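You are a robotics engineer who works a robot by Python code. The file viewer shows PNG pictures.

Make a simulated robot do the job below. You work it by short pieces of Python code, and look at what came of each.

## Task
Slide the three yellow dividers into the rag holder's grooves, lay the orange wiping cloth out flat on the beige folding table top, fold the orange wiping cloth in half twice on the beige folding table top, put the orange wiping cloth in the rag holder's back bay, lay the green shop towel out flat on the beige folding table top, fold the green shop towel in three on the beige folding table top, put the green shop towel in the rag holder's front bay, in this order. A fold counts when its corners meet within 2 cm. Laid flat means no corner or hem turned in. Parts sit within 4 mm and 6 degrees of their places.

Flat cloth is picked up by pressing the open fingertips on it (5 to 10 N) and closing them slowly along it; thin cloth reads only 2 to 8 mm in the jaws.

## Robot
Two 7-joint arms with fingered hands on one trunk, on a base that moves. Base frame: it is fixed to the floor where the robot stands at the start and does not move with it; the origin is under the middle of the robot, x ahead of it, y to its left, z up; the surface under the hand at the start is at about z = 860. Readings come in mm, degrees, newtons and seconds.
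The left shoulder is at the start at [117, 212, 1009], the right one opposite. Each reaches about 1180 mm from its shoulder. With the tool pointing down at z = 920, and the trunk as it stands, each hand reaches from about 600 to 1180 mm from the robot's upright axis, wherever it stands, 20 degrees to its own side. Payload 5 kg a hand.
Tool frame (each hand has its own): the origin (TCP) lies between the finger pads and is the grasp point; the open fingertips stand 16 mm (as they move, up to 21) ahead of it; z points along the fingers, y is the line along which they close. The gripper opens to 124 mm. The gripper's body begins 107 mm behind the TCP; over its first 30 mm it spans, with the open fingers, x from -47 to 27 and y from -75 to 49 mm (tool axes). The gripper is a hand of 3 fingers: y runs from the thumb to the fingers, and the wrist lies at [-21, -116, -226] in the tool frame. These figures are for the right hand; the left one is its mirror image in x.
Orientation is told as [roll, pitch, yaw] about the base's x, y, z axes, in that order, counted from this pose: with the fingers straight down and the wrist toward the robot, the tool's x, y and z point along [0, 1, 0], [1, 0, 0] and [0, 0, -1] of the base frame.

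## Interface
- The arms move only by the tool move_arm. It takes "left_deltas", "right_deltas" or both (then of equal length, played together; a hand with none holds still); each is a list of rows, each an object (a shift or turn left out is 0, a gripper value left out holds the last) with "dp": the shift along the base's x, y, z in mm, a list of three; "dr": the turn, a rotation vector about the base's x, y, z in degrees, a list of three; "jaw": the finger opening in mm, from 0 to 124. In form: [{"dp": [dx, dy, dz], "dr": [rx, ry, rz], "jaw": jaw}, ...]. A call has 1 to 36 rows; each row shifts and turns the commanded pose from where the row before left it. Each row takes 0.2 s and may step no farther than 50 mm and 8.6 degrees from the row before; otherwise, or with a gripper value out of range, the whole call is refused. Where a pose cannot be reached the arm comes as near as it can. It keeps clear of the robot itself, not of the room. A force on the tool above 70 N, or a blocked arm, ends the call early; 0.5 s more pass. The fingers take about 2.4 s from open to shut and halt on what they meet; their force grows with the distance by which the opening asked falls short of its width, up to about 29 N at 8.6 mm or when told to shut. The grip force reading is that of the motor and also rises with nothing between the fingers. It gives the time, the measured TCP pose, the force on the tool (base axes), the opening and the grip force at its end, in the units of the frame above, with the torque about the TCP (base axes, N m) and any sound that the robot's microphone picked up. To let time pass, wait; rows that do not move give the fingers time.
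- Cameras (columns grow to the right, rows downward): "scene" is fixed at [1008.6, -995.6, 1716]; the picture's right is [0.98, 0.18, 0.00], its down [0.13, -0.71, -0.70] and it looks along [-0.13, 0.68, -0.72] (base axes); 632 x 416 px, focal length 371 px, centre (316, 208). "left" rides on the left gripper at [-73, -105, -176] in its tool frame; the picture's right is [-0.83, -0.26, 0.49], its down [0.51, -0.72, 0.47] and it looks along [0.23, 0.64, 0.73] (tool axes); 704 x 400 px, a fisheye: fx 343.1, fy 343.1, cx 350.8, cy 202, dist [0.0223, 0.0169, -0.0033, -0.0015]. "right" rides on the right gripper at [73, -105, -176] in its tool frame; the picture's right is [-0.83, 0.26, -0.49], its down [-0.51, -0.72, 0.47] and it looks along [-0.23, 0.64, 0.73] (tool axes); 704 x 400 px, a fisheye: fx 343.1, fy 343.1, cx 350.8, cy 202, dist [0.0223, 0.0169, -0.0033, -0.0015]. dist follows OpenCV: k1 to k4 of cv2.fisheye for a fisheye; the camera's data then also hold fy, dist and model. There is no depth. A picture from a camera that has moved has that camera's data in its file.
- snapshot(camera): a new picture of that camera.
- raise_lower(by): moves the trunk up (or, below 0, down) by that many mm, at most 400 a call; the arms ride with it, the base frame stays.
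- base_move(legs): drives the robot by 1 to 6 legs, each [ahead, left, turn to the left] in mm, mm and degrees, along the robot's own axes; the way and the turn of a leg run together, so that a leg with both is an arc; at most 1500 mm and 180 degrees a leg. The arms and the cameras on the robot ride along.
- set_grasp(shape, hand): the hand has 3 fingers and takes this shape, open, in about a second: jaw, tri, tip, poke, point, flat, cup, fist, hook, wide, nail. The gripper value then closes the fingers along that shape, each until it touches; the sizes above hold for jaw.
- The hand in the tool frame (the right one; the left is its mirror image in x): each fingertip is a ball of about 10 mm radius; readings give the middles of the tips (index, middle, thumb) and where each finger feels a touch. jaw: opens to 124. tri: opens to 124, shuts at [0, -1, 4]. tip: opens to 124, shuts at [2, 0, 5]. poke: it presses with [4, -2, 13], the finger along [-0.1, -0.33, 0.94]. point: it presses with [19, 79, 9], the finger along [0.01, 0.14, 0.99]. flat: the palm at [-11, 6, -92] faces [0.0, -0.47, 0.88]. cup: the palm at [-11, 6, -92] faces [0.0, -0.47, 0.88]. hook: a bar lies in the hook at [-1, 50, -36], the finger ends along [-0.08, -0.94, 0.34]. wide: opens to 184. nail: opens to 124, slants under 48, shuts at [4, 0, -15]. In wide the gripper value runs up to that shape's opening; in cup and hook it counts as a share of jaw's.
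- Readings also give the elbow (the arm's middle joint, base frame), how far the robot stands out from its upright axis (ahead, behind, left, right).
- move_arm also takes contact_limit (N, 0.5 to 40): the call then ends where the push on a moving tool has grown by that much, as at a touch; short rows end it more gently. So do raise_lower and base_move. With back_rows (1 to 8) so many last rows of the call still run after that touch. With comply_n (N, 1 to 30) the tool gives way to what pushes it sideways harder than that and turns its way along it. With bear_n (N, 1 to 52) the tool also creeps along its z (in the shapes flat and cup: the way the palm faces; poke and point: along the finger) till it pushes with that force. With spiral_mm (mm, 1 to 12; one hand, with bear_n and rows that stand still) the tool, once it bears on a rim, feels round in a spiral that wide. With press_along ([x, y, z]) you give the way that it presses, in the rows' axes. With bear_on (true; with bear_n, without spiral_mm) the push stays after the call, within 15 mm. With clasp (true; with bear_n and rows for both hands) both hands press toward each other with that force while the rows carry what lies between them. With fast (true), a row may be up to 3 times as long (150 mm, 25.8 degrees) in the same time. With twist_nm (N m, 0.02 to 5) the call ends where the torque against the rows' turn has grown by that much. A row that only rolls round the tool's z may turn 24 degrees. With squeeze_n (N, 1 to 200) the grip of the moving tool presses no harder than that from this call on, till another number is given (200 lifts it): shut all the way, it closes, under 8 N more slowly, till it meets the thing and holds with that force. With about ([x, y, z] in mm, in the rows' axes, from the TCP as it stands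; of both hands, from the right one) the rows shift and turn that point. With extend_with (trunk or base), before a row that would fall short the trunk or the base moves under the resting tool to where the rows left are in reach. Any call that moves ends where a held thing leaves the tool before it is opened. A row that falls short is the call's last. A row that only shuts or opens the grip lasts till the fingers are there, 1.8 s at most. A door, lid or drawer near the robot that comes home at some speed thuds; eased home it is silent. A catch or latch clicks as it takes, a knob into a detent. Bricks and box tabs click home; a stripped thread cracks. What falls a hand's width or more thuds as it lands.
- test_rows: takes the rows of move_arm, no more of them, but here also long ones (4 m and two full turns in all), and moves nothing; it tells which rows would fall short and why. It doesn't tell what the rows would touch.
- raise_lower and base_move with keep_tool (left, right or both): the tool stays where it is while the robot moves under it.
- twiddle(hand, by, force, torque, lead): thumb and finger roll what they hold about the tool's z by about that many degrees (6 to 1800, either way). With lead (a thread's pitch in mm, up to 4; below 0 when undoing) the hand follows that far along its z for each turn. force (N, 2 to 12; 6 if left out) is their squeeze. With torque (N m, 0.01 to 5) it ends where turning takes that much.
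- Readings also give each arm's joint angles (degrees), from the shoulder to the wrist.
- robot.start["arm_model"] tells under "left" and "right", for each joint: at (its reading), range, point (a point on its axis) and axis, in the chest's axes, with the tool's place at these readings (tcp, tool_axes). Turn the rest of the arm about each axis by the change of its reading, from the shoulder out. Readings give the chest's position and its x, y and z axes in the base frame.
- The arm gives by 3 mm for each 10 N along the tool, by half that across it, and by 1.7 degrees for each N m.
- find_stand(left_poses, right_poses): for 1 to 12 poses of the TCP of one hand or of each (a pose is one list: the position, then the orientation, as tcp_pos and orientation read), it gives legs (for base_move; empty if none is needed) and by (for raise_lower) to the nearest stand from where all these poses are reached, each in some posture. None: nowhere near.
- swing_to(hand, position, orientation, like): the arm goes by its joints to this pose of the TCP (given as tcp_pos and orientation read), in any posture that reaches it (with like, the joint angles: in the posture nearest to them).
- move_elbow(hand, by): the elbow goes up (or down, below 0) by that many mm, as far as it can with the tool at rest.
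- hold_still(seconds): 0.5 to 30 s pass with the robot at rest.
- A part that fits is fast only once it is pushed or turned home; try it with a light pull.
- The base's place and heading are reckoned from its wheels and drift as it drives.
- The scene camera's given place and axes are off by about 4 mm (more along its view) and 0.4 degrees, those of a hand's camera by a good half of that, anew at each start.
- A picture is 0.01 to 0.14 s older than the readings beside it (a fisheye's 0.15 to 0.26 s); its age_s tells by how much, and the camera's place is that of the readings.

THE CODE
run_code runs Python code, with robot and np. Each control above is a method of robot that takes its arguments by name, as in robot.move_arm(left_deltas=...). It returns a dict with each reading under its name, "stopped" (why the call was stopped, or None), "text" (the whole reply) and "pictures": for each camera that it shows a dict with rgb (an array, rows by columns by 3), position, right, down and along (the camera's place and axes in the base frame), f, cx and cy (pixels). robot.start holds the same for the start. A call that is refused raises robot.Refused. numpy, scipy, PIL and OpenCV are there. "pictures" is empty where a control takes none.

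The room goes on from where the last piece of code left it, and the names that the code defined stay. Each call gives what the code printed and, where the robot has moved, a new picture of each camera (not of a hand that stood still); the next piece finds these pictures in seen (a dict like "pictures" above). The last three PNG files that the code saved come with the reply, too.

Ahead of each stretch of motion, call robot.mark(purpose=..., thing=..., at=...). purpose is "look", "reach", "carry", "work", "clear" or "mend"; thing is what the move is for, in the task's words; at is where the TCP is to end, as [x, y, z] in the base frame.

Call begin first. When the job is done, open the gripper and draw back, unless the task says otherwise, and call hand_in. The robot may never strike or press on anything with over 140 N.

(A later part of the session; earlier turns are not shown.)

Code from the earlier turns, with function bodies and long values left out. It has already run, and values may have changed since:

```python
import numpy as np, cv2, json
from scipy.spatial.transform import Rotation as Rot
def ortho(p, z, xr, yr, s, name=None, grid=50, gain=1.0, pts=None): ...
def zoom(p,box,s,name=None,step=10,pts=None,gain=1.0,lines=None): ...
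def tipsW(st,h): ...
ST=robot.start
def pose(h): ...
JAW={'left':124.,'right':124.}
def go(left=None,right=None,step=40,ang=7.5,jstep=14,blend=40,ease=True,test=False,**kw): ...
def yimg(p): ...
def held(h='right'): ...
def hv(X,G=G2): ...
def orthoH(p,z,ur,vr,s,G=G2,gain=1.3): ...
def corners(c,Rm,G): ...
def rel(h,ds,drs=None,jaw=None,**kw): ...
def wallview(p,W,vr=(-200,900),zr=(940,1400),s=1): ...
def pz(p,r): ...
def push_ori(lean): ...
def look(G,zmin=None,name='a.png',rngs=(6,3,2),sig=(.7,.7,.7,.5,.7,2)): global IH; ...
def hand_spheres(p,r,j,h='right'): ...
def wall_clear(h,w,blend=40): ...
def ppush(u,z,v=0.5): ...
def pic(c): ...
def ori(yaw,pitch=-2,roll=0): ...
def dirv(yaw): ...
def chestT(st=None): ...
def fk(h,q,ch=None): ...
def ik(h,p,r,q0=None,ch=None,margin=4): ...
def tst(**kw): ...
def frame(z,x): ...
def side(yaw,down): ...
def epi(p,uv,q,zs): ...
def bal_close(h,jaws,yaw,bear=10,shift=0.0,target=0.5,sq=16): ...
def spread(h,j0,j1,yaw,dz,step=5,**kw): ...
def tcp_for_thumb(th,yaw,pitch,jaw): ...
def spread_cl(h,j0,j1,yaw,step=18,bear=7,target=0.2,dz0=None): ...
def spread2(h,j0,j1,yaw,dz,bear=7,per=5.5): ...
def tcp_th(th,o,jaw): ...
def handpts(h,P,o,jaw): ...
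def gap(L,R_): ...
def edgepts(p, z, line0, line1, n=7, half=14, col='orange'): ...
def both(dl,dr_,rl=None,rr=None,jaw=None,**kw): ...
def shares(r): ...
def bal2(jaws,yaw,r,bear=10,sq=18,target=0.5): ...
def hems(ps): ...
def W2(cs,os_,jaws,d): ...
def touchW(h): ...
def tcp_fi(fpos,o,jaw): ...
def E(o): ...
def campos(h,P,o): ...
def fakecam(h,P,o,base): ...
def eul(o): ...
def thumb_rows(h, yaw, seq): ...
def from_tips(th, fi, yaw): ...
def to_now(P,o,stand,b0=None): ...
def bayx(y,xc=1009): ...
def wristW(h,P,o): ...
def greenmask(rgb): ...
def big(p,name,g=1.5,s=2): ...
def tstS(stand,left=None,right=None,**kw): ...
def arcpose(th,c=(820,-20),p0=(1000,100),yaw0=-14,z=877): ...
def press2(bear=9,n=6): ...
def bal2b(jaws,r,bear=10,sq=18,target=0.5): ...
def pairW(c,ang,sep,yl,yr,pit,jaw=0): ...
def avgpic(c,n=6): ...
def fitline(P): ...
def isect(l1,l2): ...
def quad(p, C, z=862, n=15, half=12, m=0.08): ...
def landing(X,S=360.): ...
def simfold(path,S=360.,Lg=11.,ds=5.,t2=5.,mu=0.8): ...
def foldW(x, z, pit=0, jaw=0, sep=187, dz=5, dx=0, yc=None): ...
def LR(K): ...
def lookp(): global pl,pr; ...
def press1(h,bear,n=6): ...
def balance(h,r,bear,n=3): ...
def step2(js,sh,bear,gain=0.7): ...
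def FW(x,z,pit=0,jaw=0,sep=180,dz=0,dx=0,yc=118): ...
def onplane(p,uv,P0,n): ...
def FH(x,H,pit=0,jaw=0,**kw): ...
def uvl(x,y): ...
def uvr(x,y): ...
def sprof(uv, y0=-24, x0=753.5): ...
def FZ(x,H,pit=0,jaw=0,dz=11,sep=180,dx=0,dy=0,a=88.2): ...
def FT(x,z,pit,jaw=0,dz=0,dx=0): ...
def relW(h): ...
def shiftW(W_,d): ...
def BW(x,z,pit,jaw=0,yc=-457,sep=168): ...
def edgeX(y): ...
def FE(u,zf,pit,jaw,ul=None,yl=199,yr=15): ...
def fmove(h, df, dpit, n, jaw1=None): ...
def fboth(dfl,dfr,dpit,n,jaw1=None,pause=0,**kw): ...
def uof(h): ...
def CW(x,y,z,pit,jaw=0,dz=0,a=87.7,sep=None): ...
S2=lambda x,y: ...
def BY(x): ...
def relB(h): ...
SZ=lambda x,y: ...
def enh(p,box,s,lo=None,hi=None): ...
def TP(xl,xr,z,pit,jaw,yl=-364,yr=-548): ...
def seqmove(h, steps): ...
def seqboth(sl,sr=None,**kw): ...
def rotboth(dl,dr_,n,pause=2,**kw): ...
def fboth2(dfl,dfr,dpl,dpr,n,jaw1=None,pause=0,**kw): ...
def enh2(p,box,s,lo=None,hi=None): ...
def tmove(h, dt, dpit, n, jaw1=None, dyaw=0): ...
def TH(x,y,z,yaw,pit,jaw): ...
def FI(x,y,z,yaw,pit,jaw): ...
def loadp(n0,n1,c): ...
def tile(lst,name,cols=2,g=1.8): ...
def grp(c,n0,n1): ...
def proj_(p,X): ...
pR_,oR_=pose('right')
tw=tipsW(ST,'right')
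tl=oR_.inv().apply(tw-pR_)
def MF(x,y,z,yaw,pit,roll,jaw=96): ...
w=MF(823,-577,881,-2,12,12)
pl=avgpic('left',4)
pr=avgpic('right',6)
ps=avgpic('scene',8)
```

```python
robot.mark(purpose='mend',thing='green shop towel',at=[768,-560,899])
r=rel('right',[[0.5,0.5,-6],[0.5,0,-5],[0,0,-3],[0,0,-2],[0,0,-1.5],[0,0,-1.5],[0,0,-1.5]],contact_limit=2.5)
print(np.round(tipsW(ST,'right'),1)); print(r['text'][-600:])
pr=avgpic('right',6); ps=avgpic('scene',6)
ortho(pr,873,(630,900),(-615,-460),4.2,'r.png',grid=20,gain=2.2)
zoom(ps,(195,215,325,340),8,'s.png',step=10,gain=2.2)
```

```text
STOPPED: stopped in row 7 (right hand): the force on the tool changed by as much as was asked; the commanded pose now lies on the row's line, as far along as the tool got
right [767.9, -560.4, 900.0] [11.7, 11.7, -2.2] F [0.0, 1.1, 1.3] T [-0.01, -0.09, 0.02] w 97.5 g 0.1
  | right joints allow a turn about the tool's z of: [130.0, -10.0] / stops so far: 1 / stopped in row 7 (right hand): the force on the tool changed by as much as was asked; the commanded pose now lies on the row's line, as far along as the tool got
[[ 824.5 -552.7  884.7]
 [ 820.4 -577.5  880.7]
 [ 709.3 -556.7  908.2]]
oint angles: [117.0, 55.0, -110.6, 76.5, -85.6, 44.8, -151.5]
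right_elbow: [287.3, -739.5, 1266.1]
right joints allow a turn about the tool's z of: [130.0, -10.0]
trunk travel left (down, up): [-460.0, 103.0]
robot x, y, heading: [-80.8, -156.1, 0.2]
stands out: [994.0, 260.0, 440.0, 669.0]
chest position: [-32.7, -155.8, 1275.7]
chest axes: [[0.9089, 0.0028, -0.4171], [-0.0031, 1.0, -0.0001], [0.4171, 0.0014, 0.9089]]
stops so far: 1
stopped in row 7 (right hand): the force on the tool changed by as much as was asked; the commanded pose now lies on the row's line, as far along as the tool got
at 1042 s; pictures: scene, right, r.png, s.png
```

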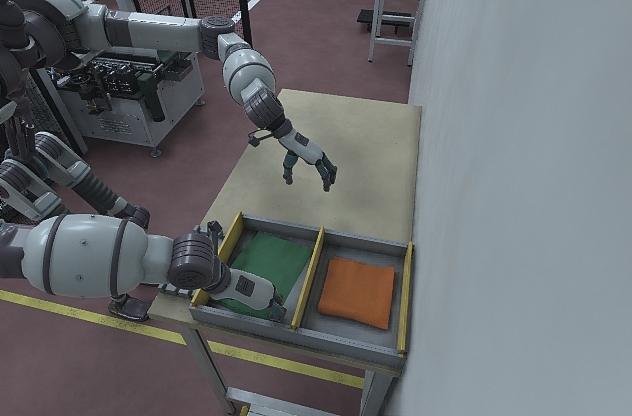

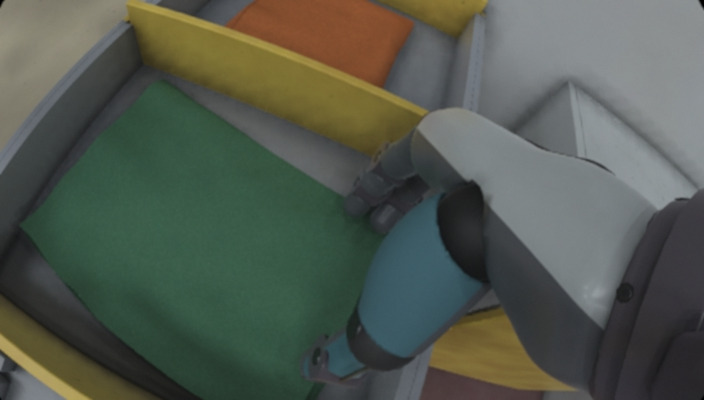

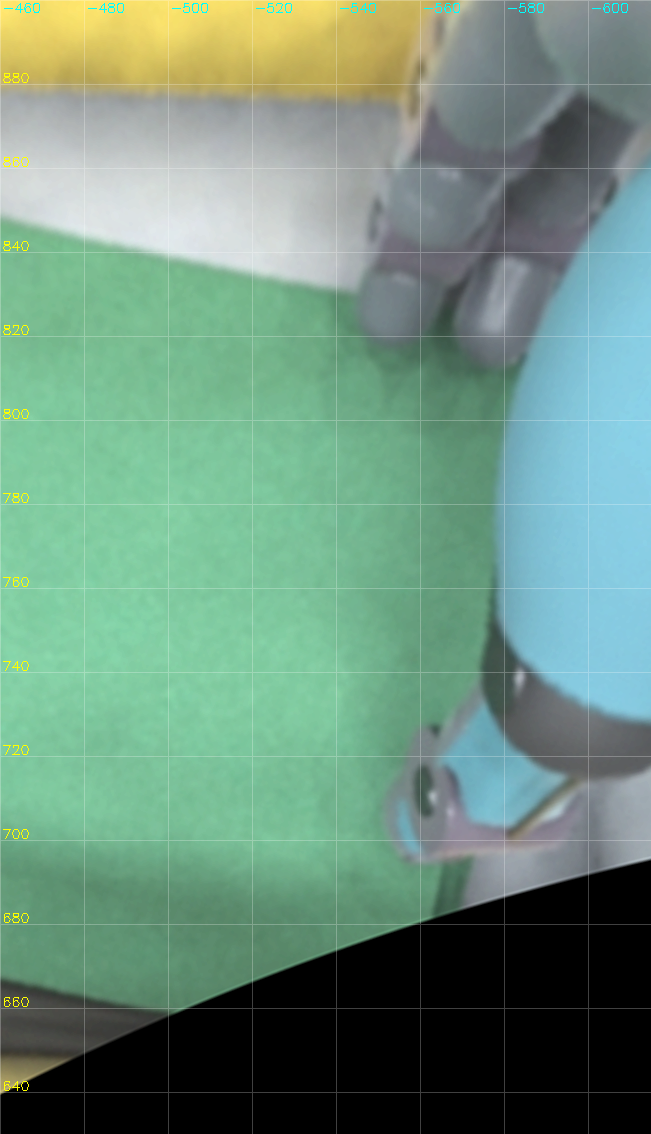

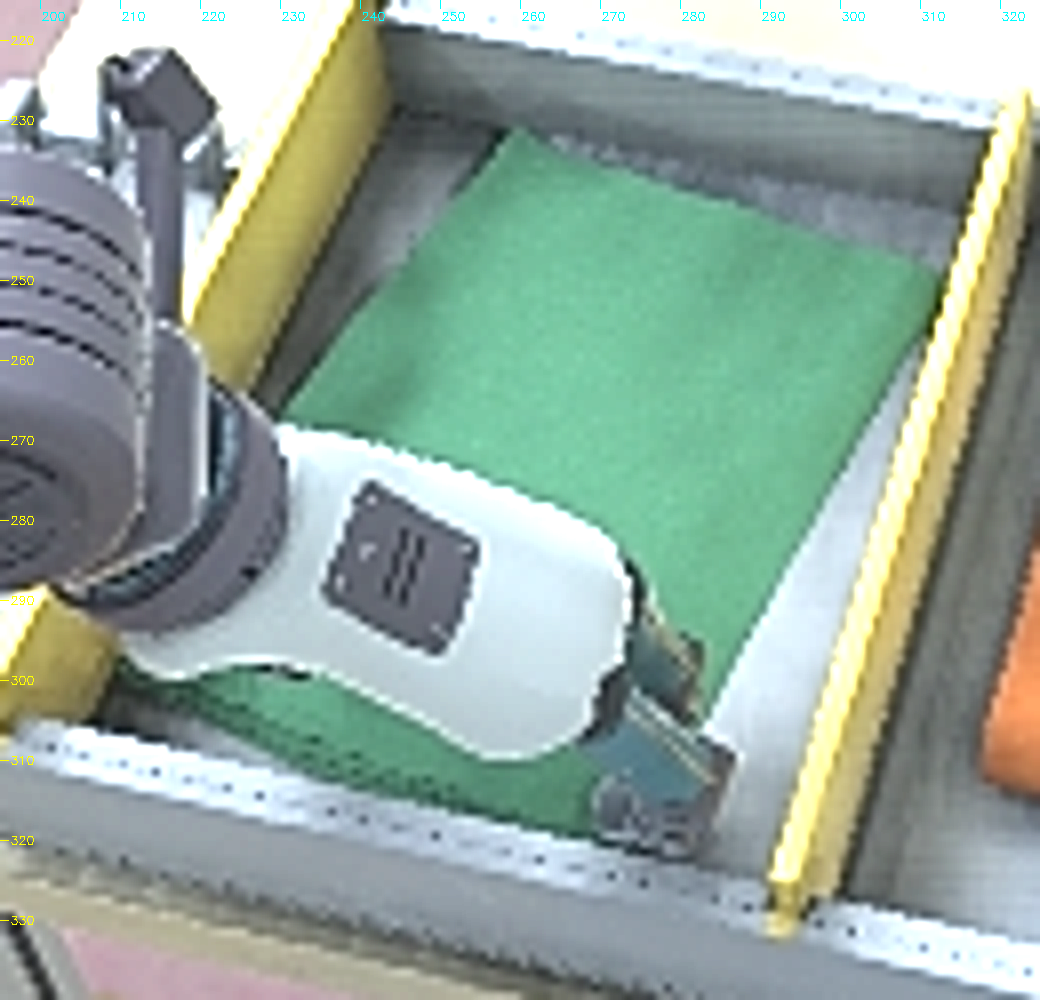

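```python
robot.mark(purpose='mend',thing='green shop towel',at=[747,-558,899])
r=rel('right',[[0,0,0],[-1.5,0.1,0],[-2.5,0.2,0],[-3,0.2,0],[-3,0.2,0],[-2,0.2,0]],bear_n=3,press_along=[0,0,-1])
print(np.round(tipsW(ST,'right'),1))
pr=avgpic('right',6); ps=avgpic('scene',6)
ortho(pr,877,(630,900),(-615,-305),3.3,'r.png',grid=50,gain=2.1)
zoom(ps,(195,215,325,340),8,'s.png',step=10,gain=2.2)
```

```text
right [757.7, -558.9, 900.0] [11.9, 11.6, -2.4] F [0.7, -0.2, 2.7] T [-0.06, -0.15, -0.04] w 97.8 g 0.1
  | right joints allow a turn about the tool's z of: [140.0, -10.0] / stops so far: 1
[[ 814.4 -551.4  884.8]
 [ 812.4 -576.3  880.5]
 [ 699.1 -555.   908.1]]
at 1043 s; pictures: scene, right, r.png, s.png
```

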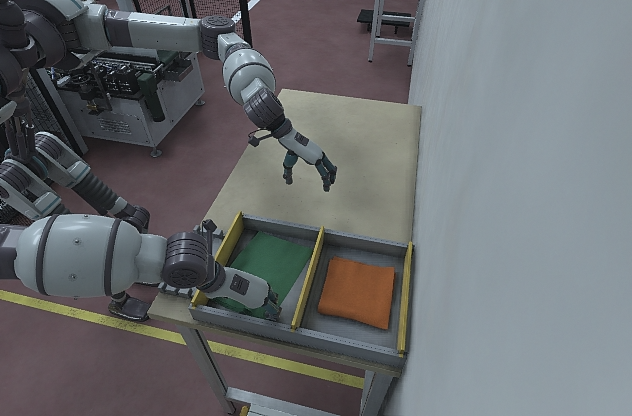

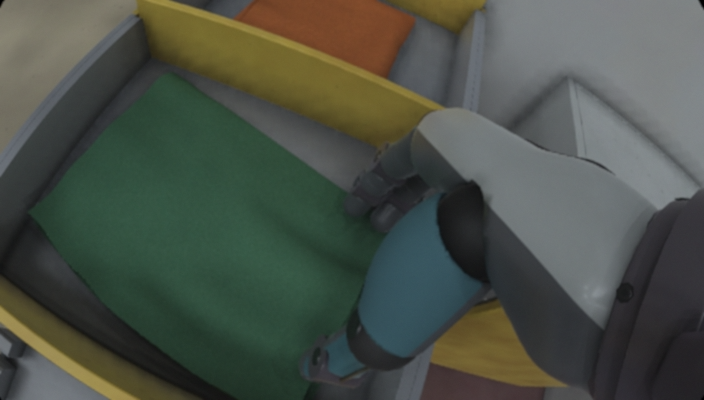

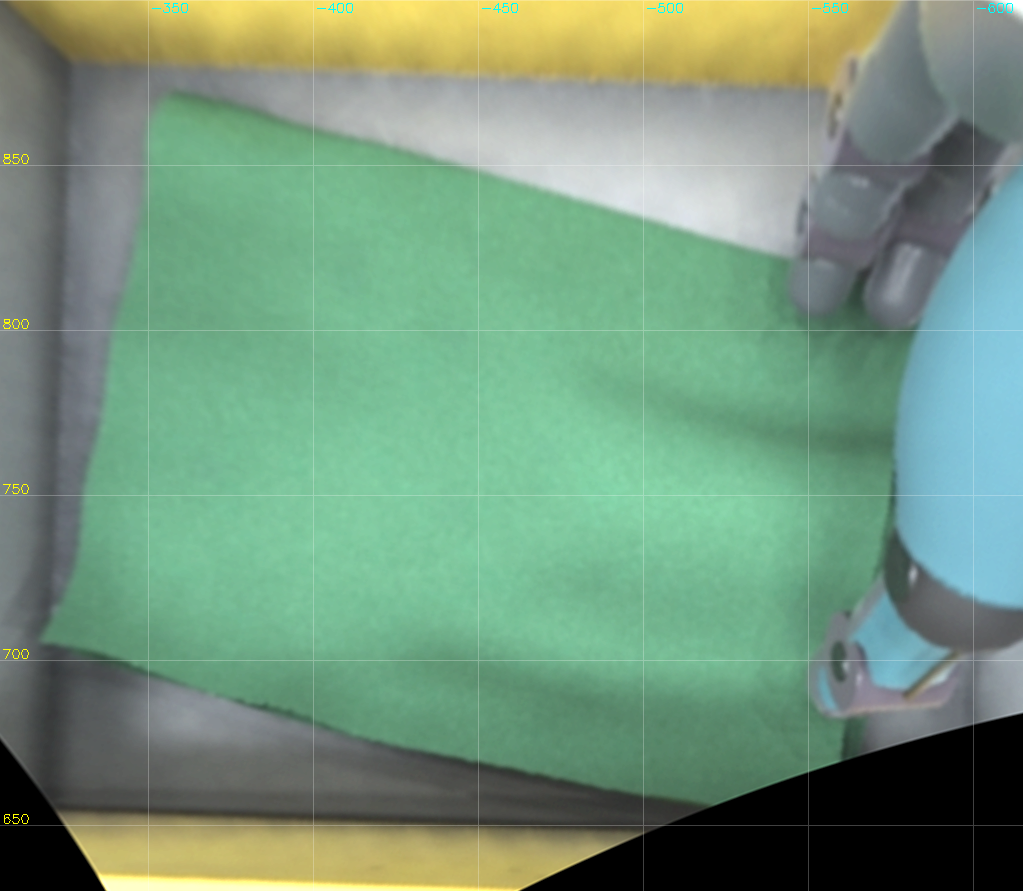

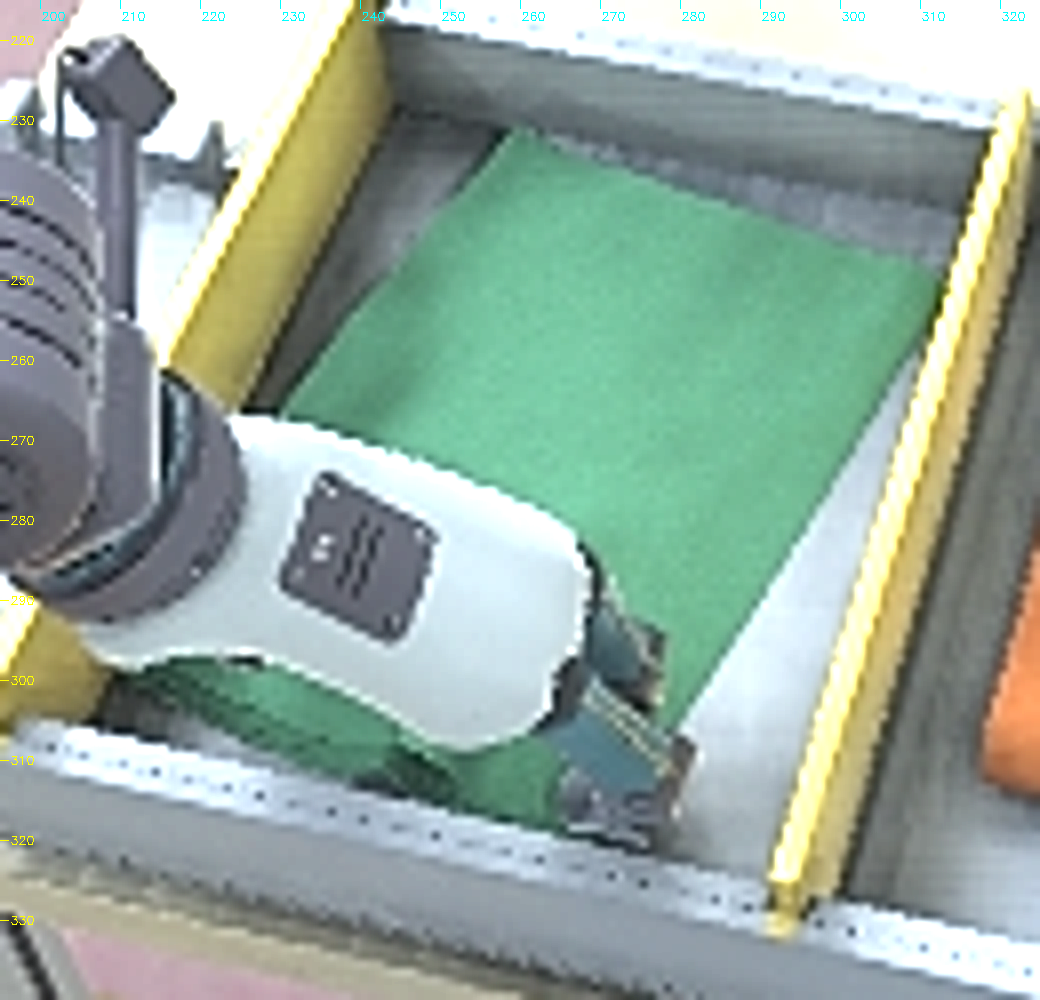

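```python
r=rel('right',[[-1.5,0.1,0],[-2.5,0.1,0],[-3,0.1,0],[-3,0.1,0],[-2,0.1,0],[-1,0,0]],bear_n=3,press_along=[0,0,-1])
print(np.round(tipsW(ST,'right'),1))
pr=avgpic('right',6); ps=avgpic('scene',8)
ortho(pr,877,(630,900),(-615,-305),3.3,'r.png',grid=50,gain=2.1)
zoom(ps,(200,285,300,335),12,'s.png',step=5,gain=2.6)
```

```text
right [743.2, -558.3, 899.8] [11.9, 11.6, -2.4] F [1.0, 0.1, 2.0] T [-0.04, -0.15, 0.03] w 97.4 g 0.2
  | right joints allow a turn about the tool's z of: [140.0, -10.0] / stops so far: 1
[[ 799.9 -550.8  884.6]
 [ 796.5 -575.4  880.6]
 [ 684.6 -554.4  907.9]]
at 1045 s; pictures: scene, right, r.png, s.png
```

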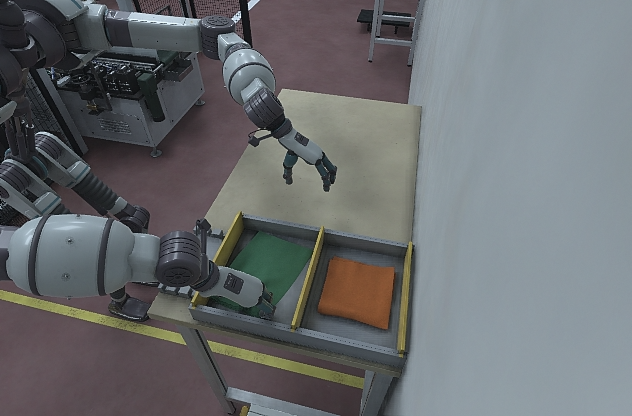

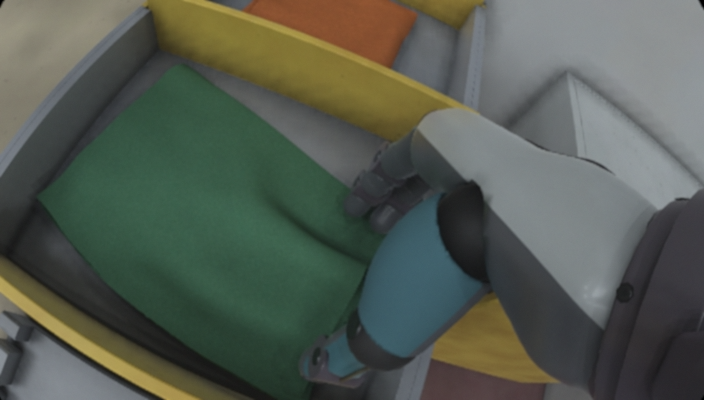

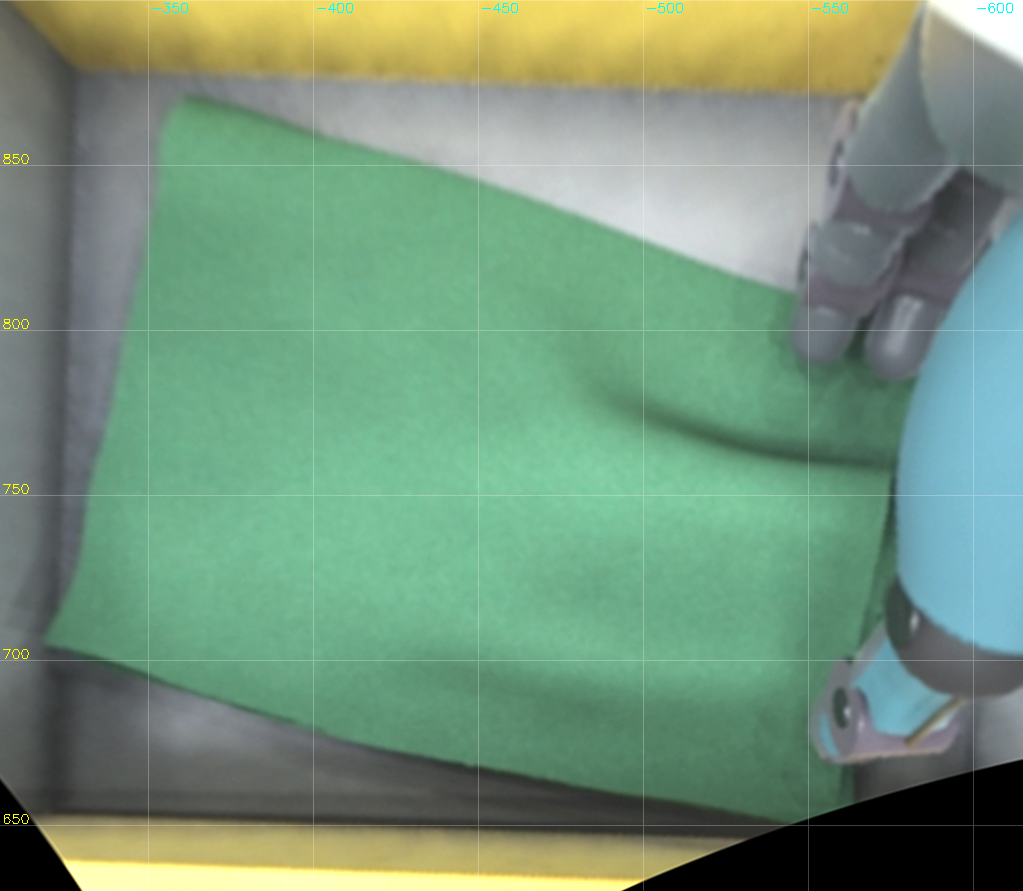

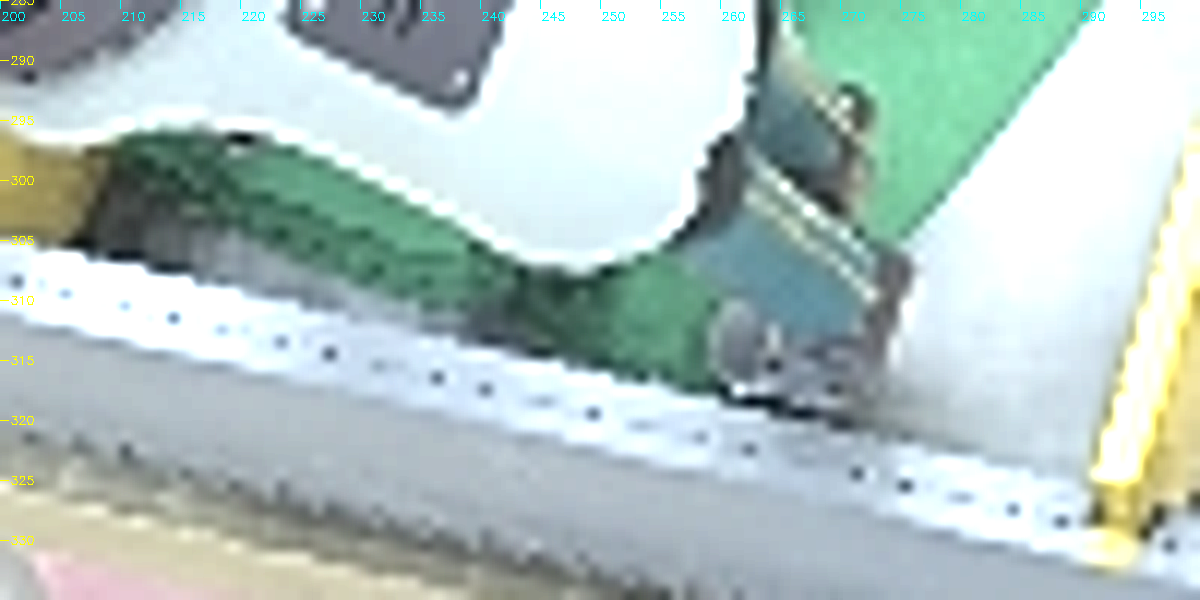

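```python
robot.mark(purpose='look',thing='green shop towel',at=[790,-700,965])
p0_,o0_=pose('right')
r=go(right=[(p0_+[0,0,12],o0_,96),(p0_+[3,-3,68],o0_,96),(np.array([785,-705,968.]),ori(-2,6,6),40)],step=26,blend=22)
print(np.round(tipsW(ST,'right'),1))
pr=avgpic('right',10); ps=avgpic('scene',10)
print(pr['position'])
ortho(pr,871,(630,860),(-615,-520),5.5,'r.png',grid=20,gain=2.3)
zoom(ps,(195,215,325,330),9,'s.png',step=10,gain=2.2)
```

```text
right [785.9, -705.2, 968.4] [6.0, 6.4, -2.1] F [0.4, 0.0, -0.3] T [-0.01, 0.03, 0.0] w 41.5 g 0.1
  | right joints allow a turn about the tool's z of: [120.0, 0.0] / stops so far: 1
[[ 815.  -696.8  962.1]
 [ 814.8 -720.2  958.6]
 [ 753.  -704.1  968.2]]
[ 703.8 -649.9 1163.2]
at 1048 s; pictures: scene, right, r.png, s.png
```

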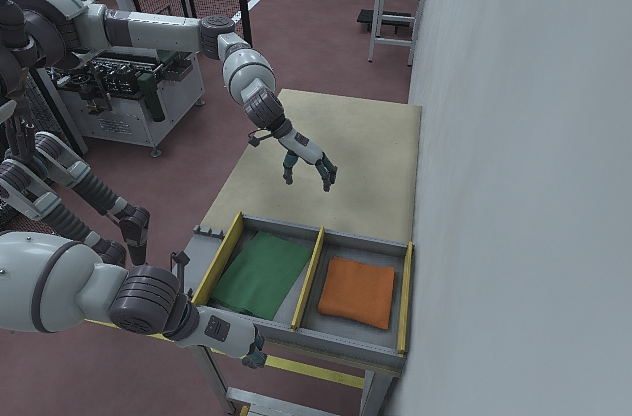

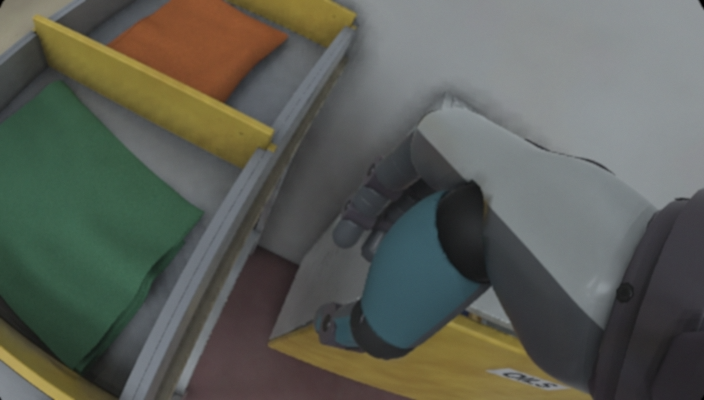

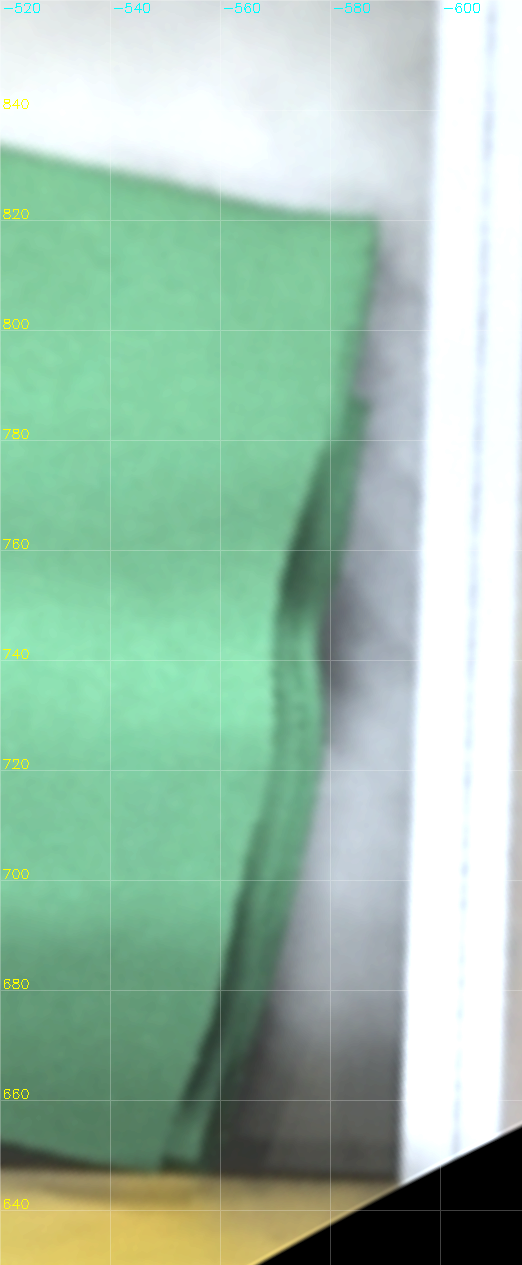

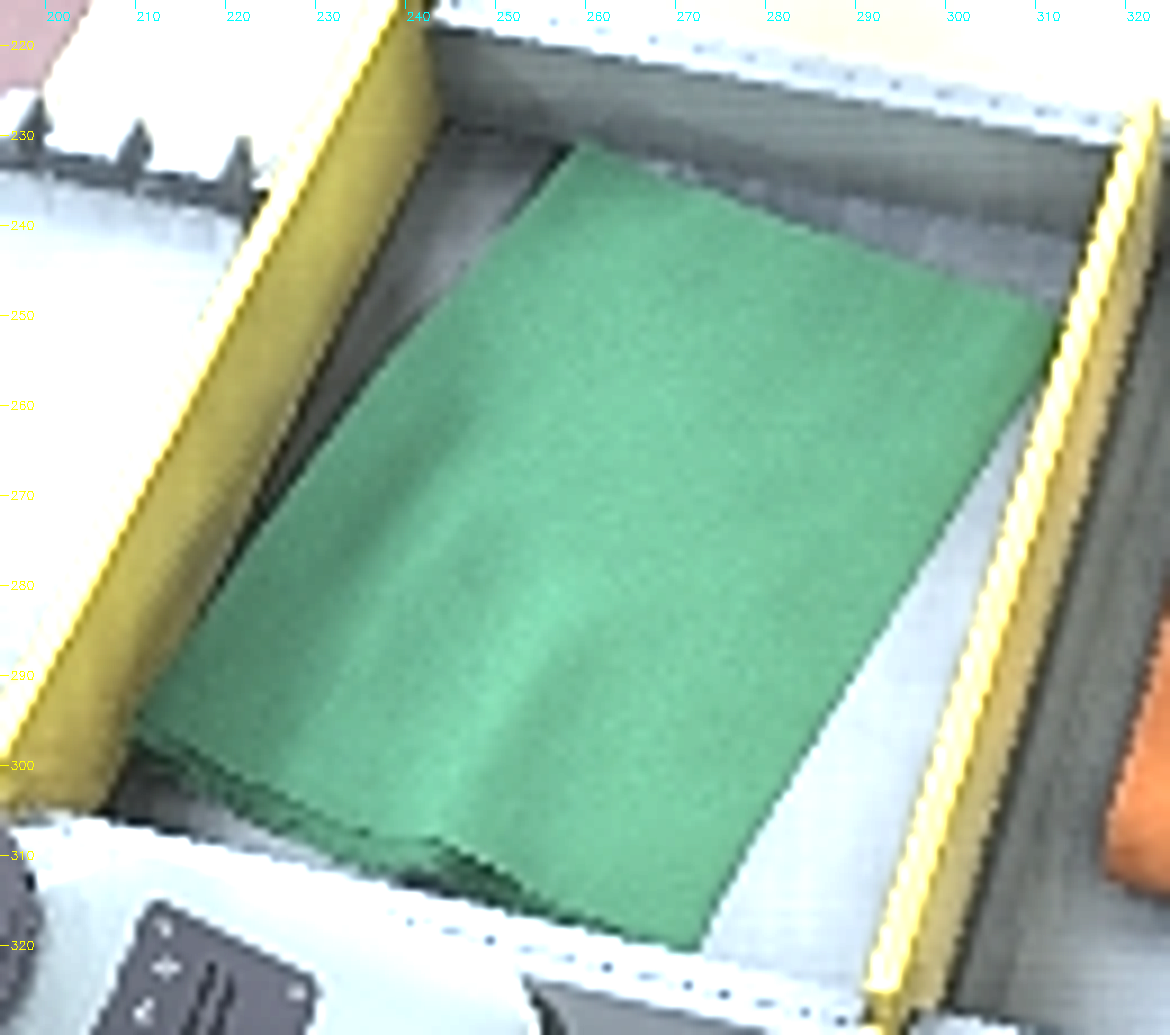

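```python
pR_,oR_=pose('right'); tl40=oR_.inv().apply(tipsW(ST,'right')-pR_); print(np.round(tl40,1))
def MF(x,y,z,yaw,pit,roll,jaw=40,k=1):
    o=ori(yaw,pit,roll); return (np.array([x,y,z],float)-o.apply(tl40[k]),o,jaw)
for pit in (-8,-4,0,1,2,3):
    w=MF(817,-578,880.5,-2,pit,10); print(pit,np.round(w[0]+w[1].apply(tl40),1).tolist())
r=tst(right=[MF(820,-600,968,-2,6,9),MF(817,-578,950,-2,8,10),MF(817,-578,895,-2,10,10),MF(817,-578,881,-2,1,10),MF(797,-575,881,-2,1,10),MF(797,-575,887,-2,-8,10),MF(830,-578,887,-2,-8,10)])
```

```text
[[ 29.3   9.1  -4. ]
 [ 30.3 -14.5  -5. ]
 [-32.7  -0.5  -3.8]]
-8 [[816.1, -554.9, 885.4], [817.0, -578.0, 880.5], [754.6, -562.2, 875.3]]
-4 [[816.5, -554.9, 885.5], [817.0, -578.0, 880.5], [754.4, -562.2, 879.7]]
0 [[816.8, -554.9, 885.6], [817.0, -578.0, 880.5], [754.5, -562.2, 884.1]]
1 [[816.9, -554.9, 885.6], [817.0, -578.0, 880.5], [754.6, -562.2, 885.2]]
2 [[817.0, -554.9, 885.6], [817.0, -578.0, 880.5], [754.7, -562.2, 886.3]]
3 [[817.1, -554.9, 885.6], [817.0, -578.0, 880.5], [754.8, -562.2, 887.4]]
10 rows: every row is in reach
at 1048 s; pictures: scene
```

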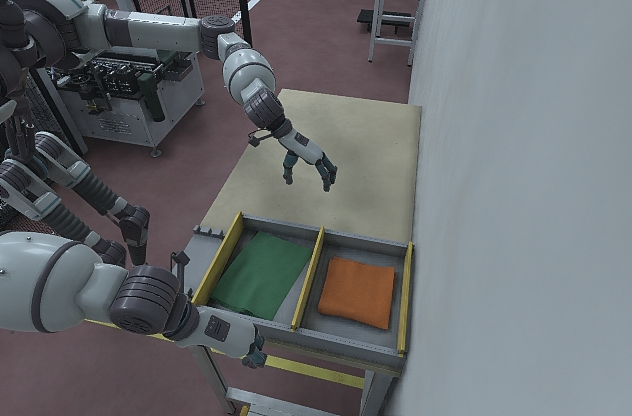

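```python
robot.mark(purpose='mend',thing='green shop towel',at=[790,-563,896])
r=go(right=[MF(820,-600,968,-2,10,9),MF(817.5,-578,948,-2,13,10),MF(817.5,-578,893,-2,13,10)],step=28,blend=22)
print(np.round(tipsW(ST,'right'),1))
pr=avgpic('right',6); ps=avgpic('scene',8)
print(pr['position'])
ortho(pr,875,(700,870),(-615,-500),6,'r.png',grid=20,gain=2.3)
zoom(ps,(200,285,300,335),12,'s.png',step=5,gain=2.6)
```

```text
right [788.7, -563.0, 905.5] [10.0, 12.9, -1.8] F [-0.1, 0.2, 0.6] T [0.01, 0.03, 0.0] w 40.4 g 0.1
  | right joints allow a turn about the tool's z of: [120.0, -10.0] / stops so far: 1
[[ 818.  -554.1  896.3]
 [ 816.1 -577.3  891.5]
 [ 758.  -561.1  907.9]]
[ 729.7 -522.2 1112. ]
at 1050 s; pictures: scene, right, r.png, s.png
```

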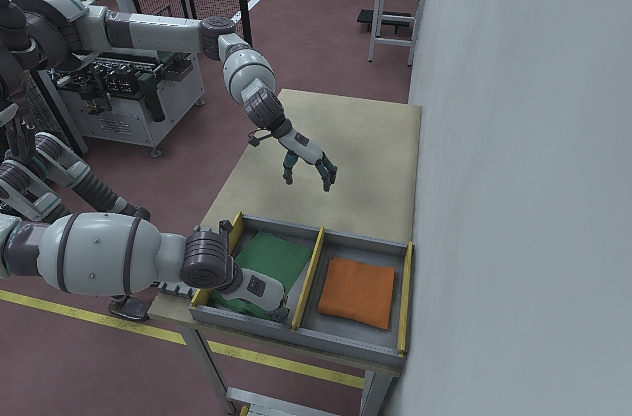

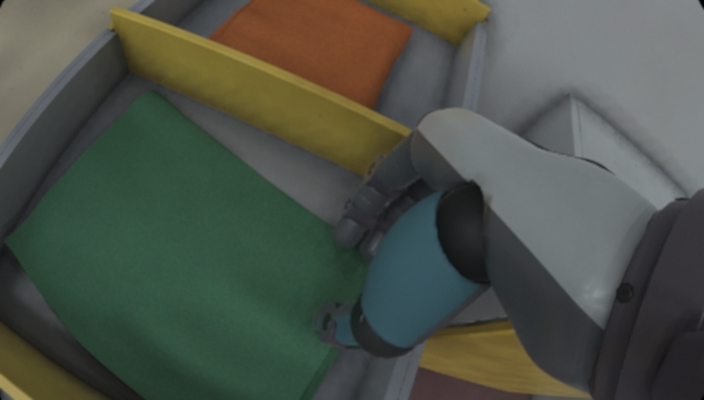

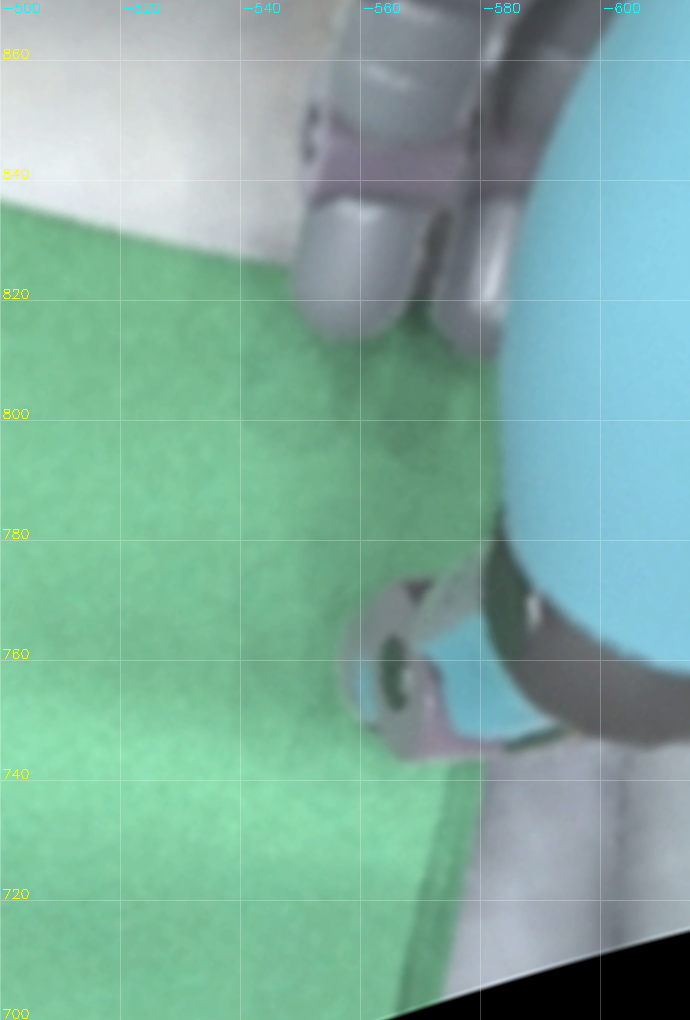

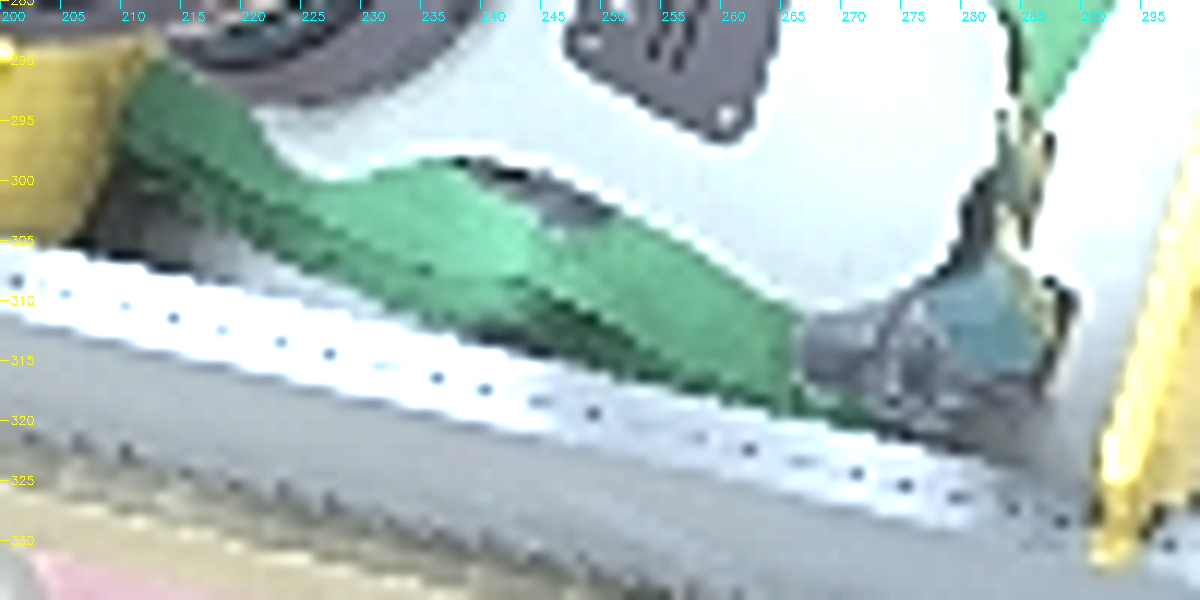

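```python
robot.mark(purpose='mend',thing='green shop towel',at=[787,-563,888])
r=rel('right',[[1,-0.5,-4],[0.7,0,-3],[0,0,-2],[0,0,-1.5],[0,0,-1.5],[0,0,-1.5],[0,0,-1]],contact_limit=2.5)
print(np.round(tipsW(ST,'right'),1))
def tiprows(k,dts,dpits,drolls=None):
    # rows that move tip k by dts and pitch about it
    P,o=pose('right'); t=o.inv().apply(tipsW(ST,'right')[k]-P); a_=Rot.from_euler('z',-2,degrees=True).apply([0,1,0]); b_=Rot.from_euler('z',-2,degrees=True).apply([1,0,0])
    ds=[];drs=[]
    for i,(d,dp_) in enumerate(zip(dts,dpits)):
        rv=a_*dp_+(b_*drolls[i] if drolls is not None else 0)
        o2=Rot.from_rotvec(np.radians(rv))*o
        ds.append(np.array(d,float)+o.apply(t)-o2.apply(t)); drs.append(rv); o=o2
    return ds,drs
ds,drs=tiprows(1,[[0,0,0],[-0.5,0,0],[-0.5,0,0],[-0.5,0,0],[-0.5,0,0],[0,0,0]],[-1.5,-2.5,-3,-2.5,-1.5,-0.5])
r=rel('right',ds,drs,bear_n=2.5,press_along=[0,0,-1])
print(np.round(tipsW(ST,'right'),1))
pr=avgpic('right',6); ps=avgpic('scene',8)
ortho(pr,877,(630,900),(-615,-305),3.3,'r.png',grid=50,gain=2.1)
zoom(ps,(200,285,300,335),12,'s.png',step=5,gain=2.6)
```

```text
STOPPED: stopped in row 7 (right hand): the force on the tool changed by as much as was asked; the commanded pose now lies on the row's line, as far along as the tool got
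right [791.3, -563.9, 893.9] [9.9, 12.8, -1.8] F [-0.1, 0.7, 0.8] T [-0.01, -0.02, 0.0] w 40.7 g 0.1
  | right joints allow a turn about the tool's z of: [120.0, -10.0] / stops so far: 1 / stopped in row 7 (right hand): the force on the tool changed by as much as was asked; the commanded pose now lies on the row's line, as far along as the tool got
[[ 820.6 -555.   884.7]
 [ 818.6 -580.4  880.9]
 [ 760.6 -562.   896.3]]
right [785.5, -563.5, 889.8] [10.0, 1.2, -1.7] F [0.7, 0.9, 1.9] T [0.0, -0.08, 0.05] w 40.9 g 0.0
  | right joints allow a turn about the tool's z of: [150.0, -10.0] / stops so far: 1
[[ 816.  -554.6  886.6]
 [ 815.2 -579.   881.2]
 [ 755.  -561.7  885.9]]
at 1054 s; pictures: scene, right, r.png, s.png
```

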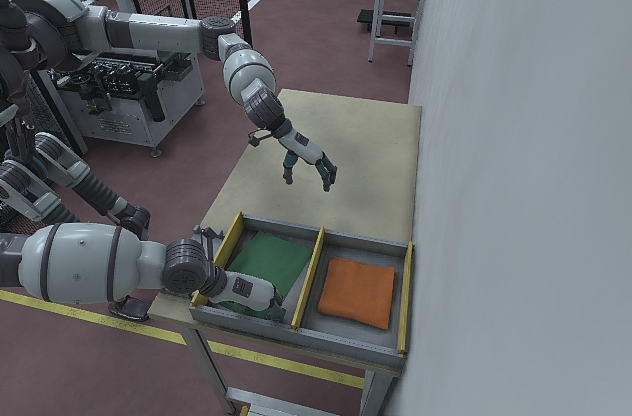

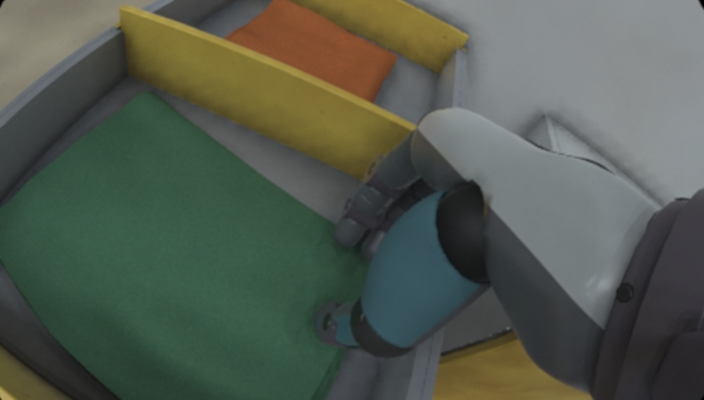

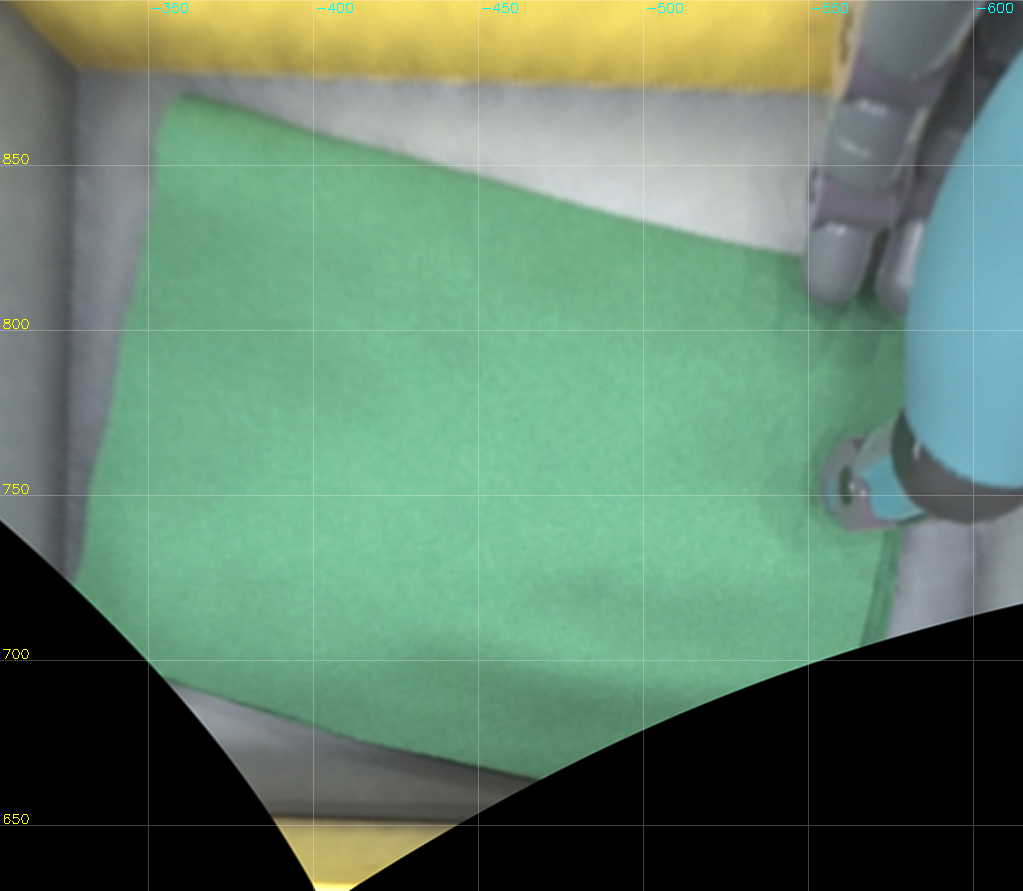

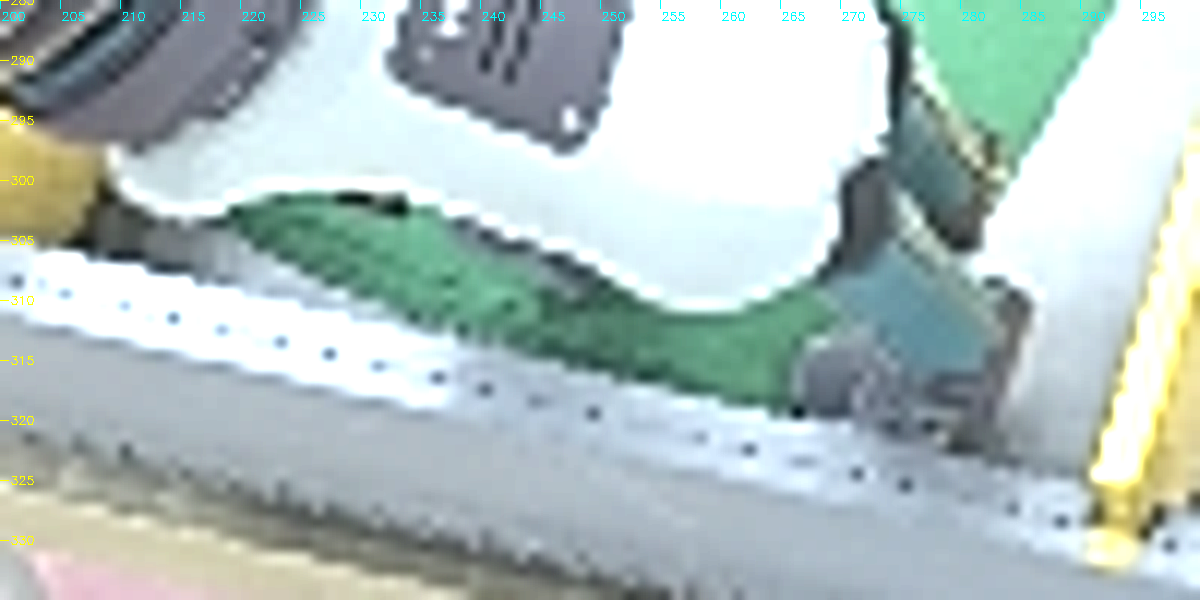

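```python
robot.mark(purpose='mend',thing='green shop towel',at=[766,-561,890])
r=rel('right',[[-1.5,0.1,0],[-2.5,0.2,0],[-3,0.3,0],[-3,0.3,0],[-3,0.3,0],[-3,0.3,0],[-2,0.2,0],[-1,0.1,0]],bear_n=2.5,press_along=[0,0,-1])
print(np.round(tipsW(ST,'right'),1))
pr=avgpic('right',6); ps=avgpic('scene',8)
ortho(pr,877,(630,900),(-615,-305),3.3,'r.png',grid=50,gain=2.1)
zoom(ps,(195,275,300,335),11,'s.png',step=5,gain=2.6)
```

```text
right [766.7, -562.1, 888.6] [10.0, 1.1, -1.7] F [0.9, -0.2, 2.3] T [-0.08, -0.09, 0.05] w 40.7 g 0.0
  | right joints allow a turn about the tool's z of: [160.0, -10.0] / stops so far: 1
[[ 797.2 -553.2  885.5]
 [ 796.4 -577.6  880.1]
 [ 736.2 -560.3  884.7]]
at 1056 s; pictures: scene, right, r.png, s.png
```

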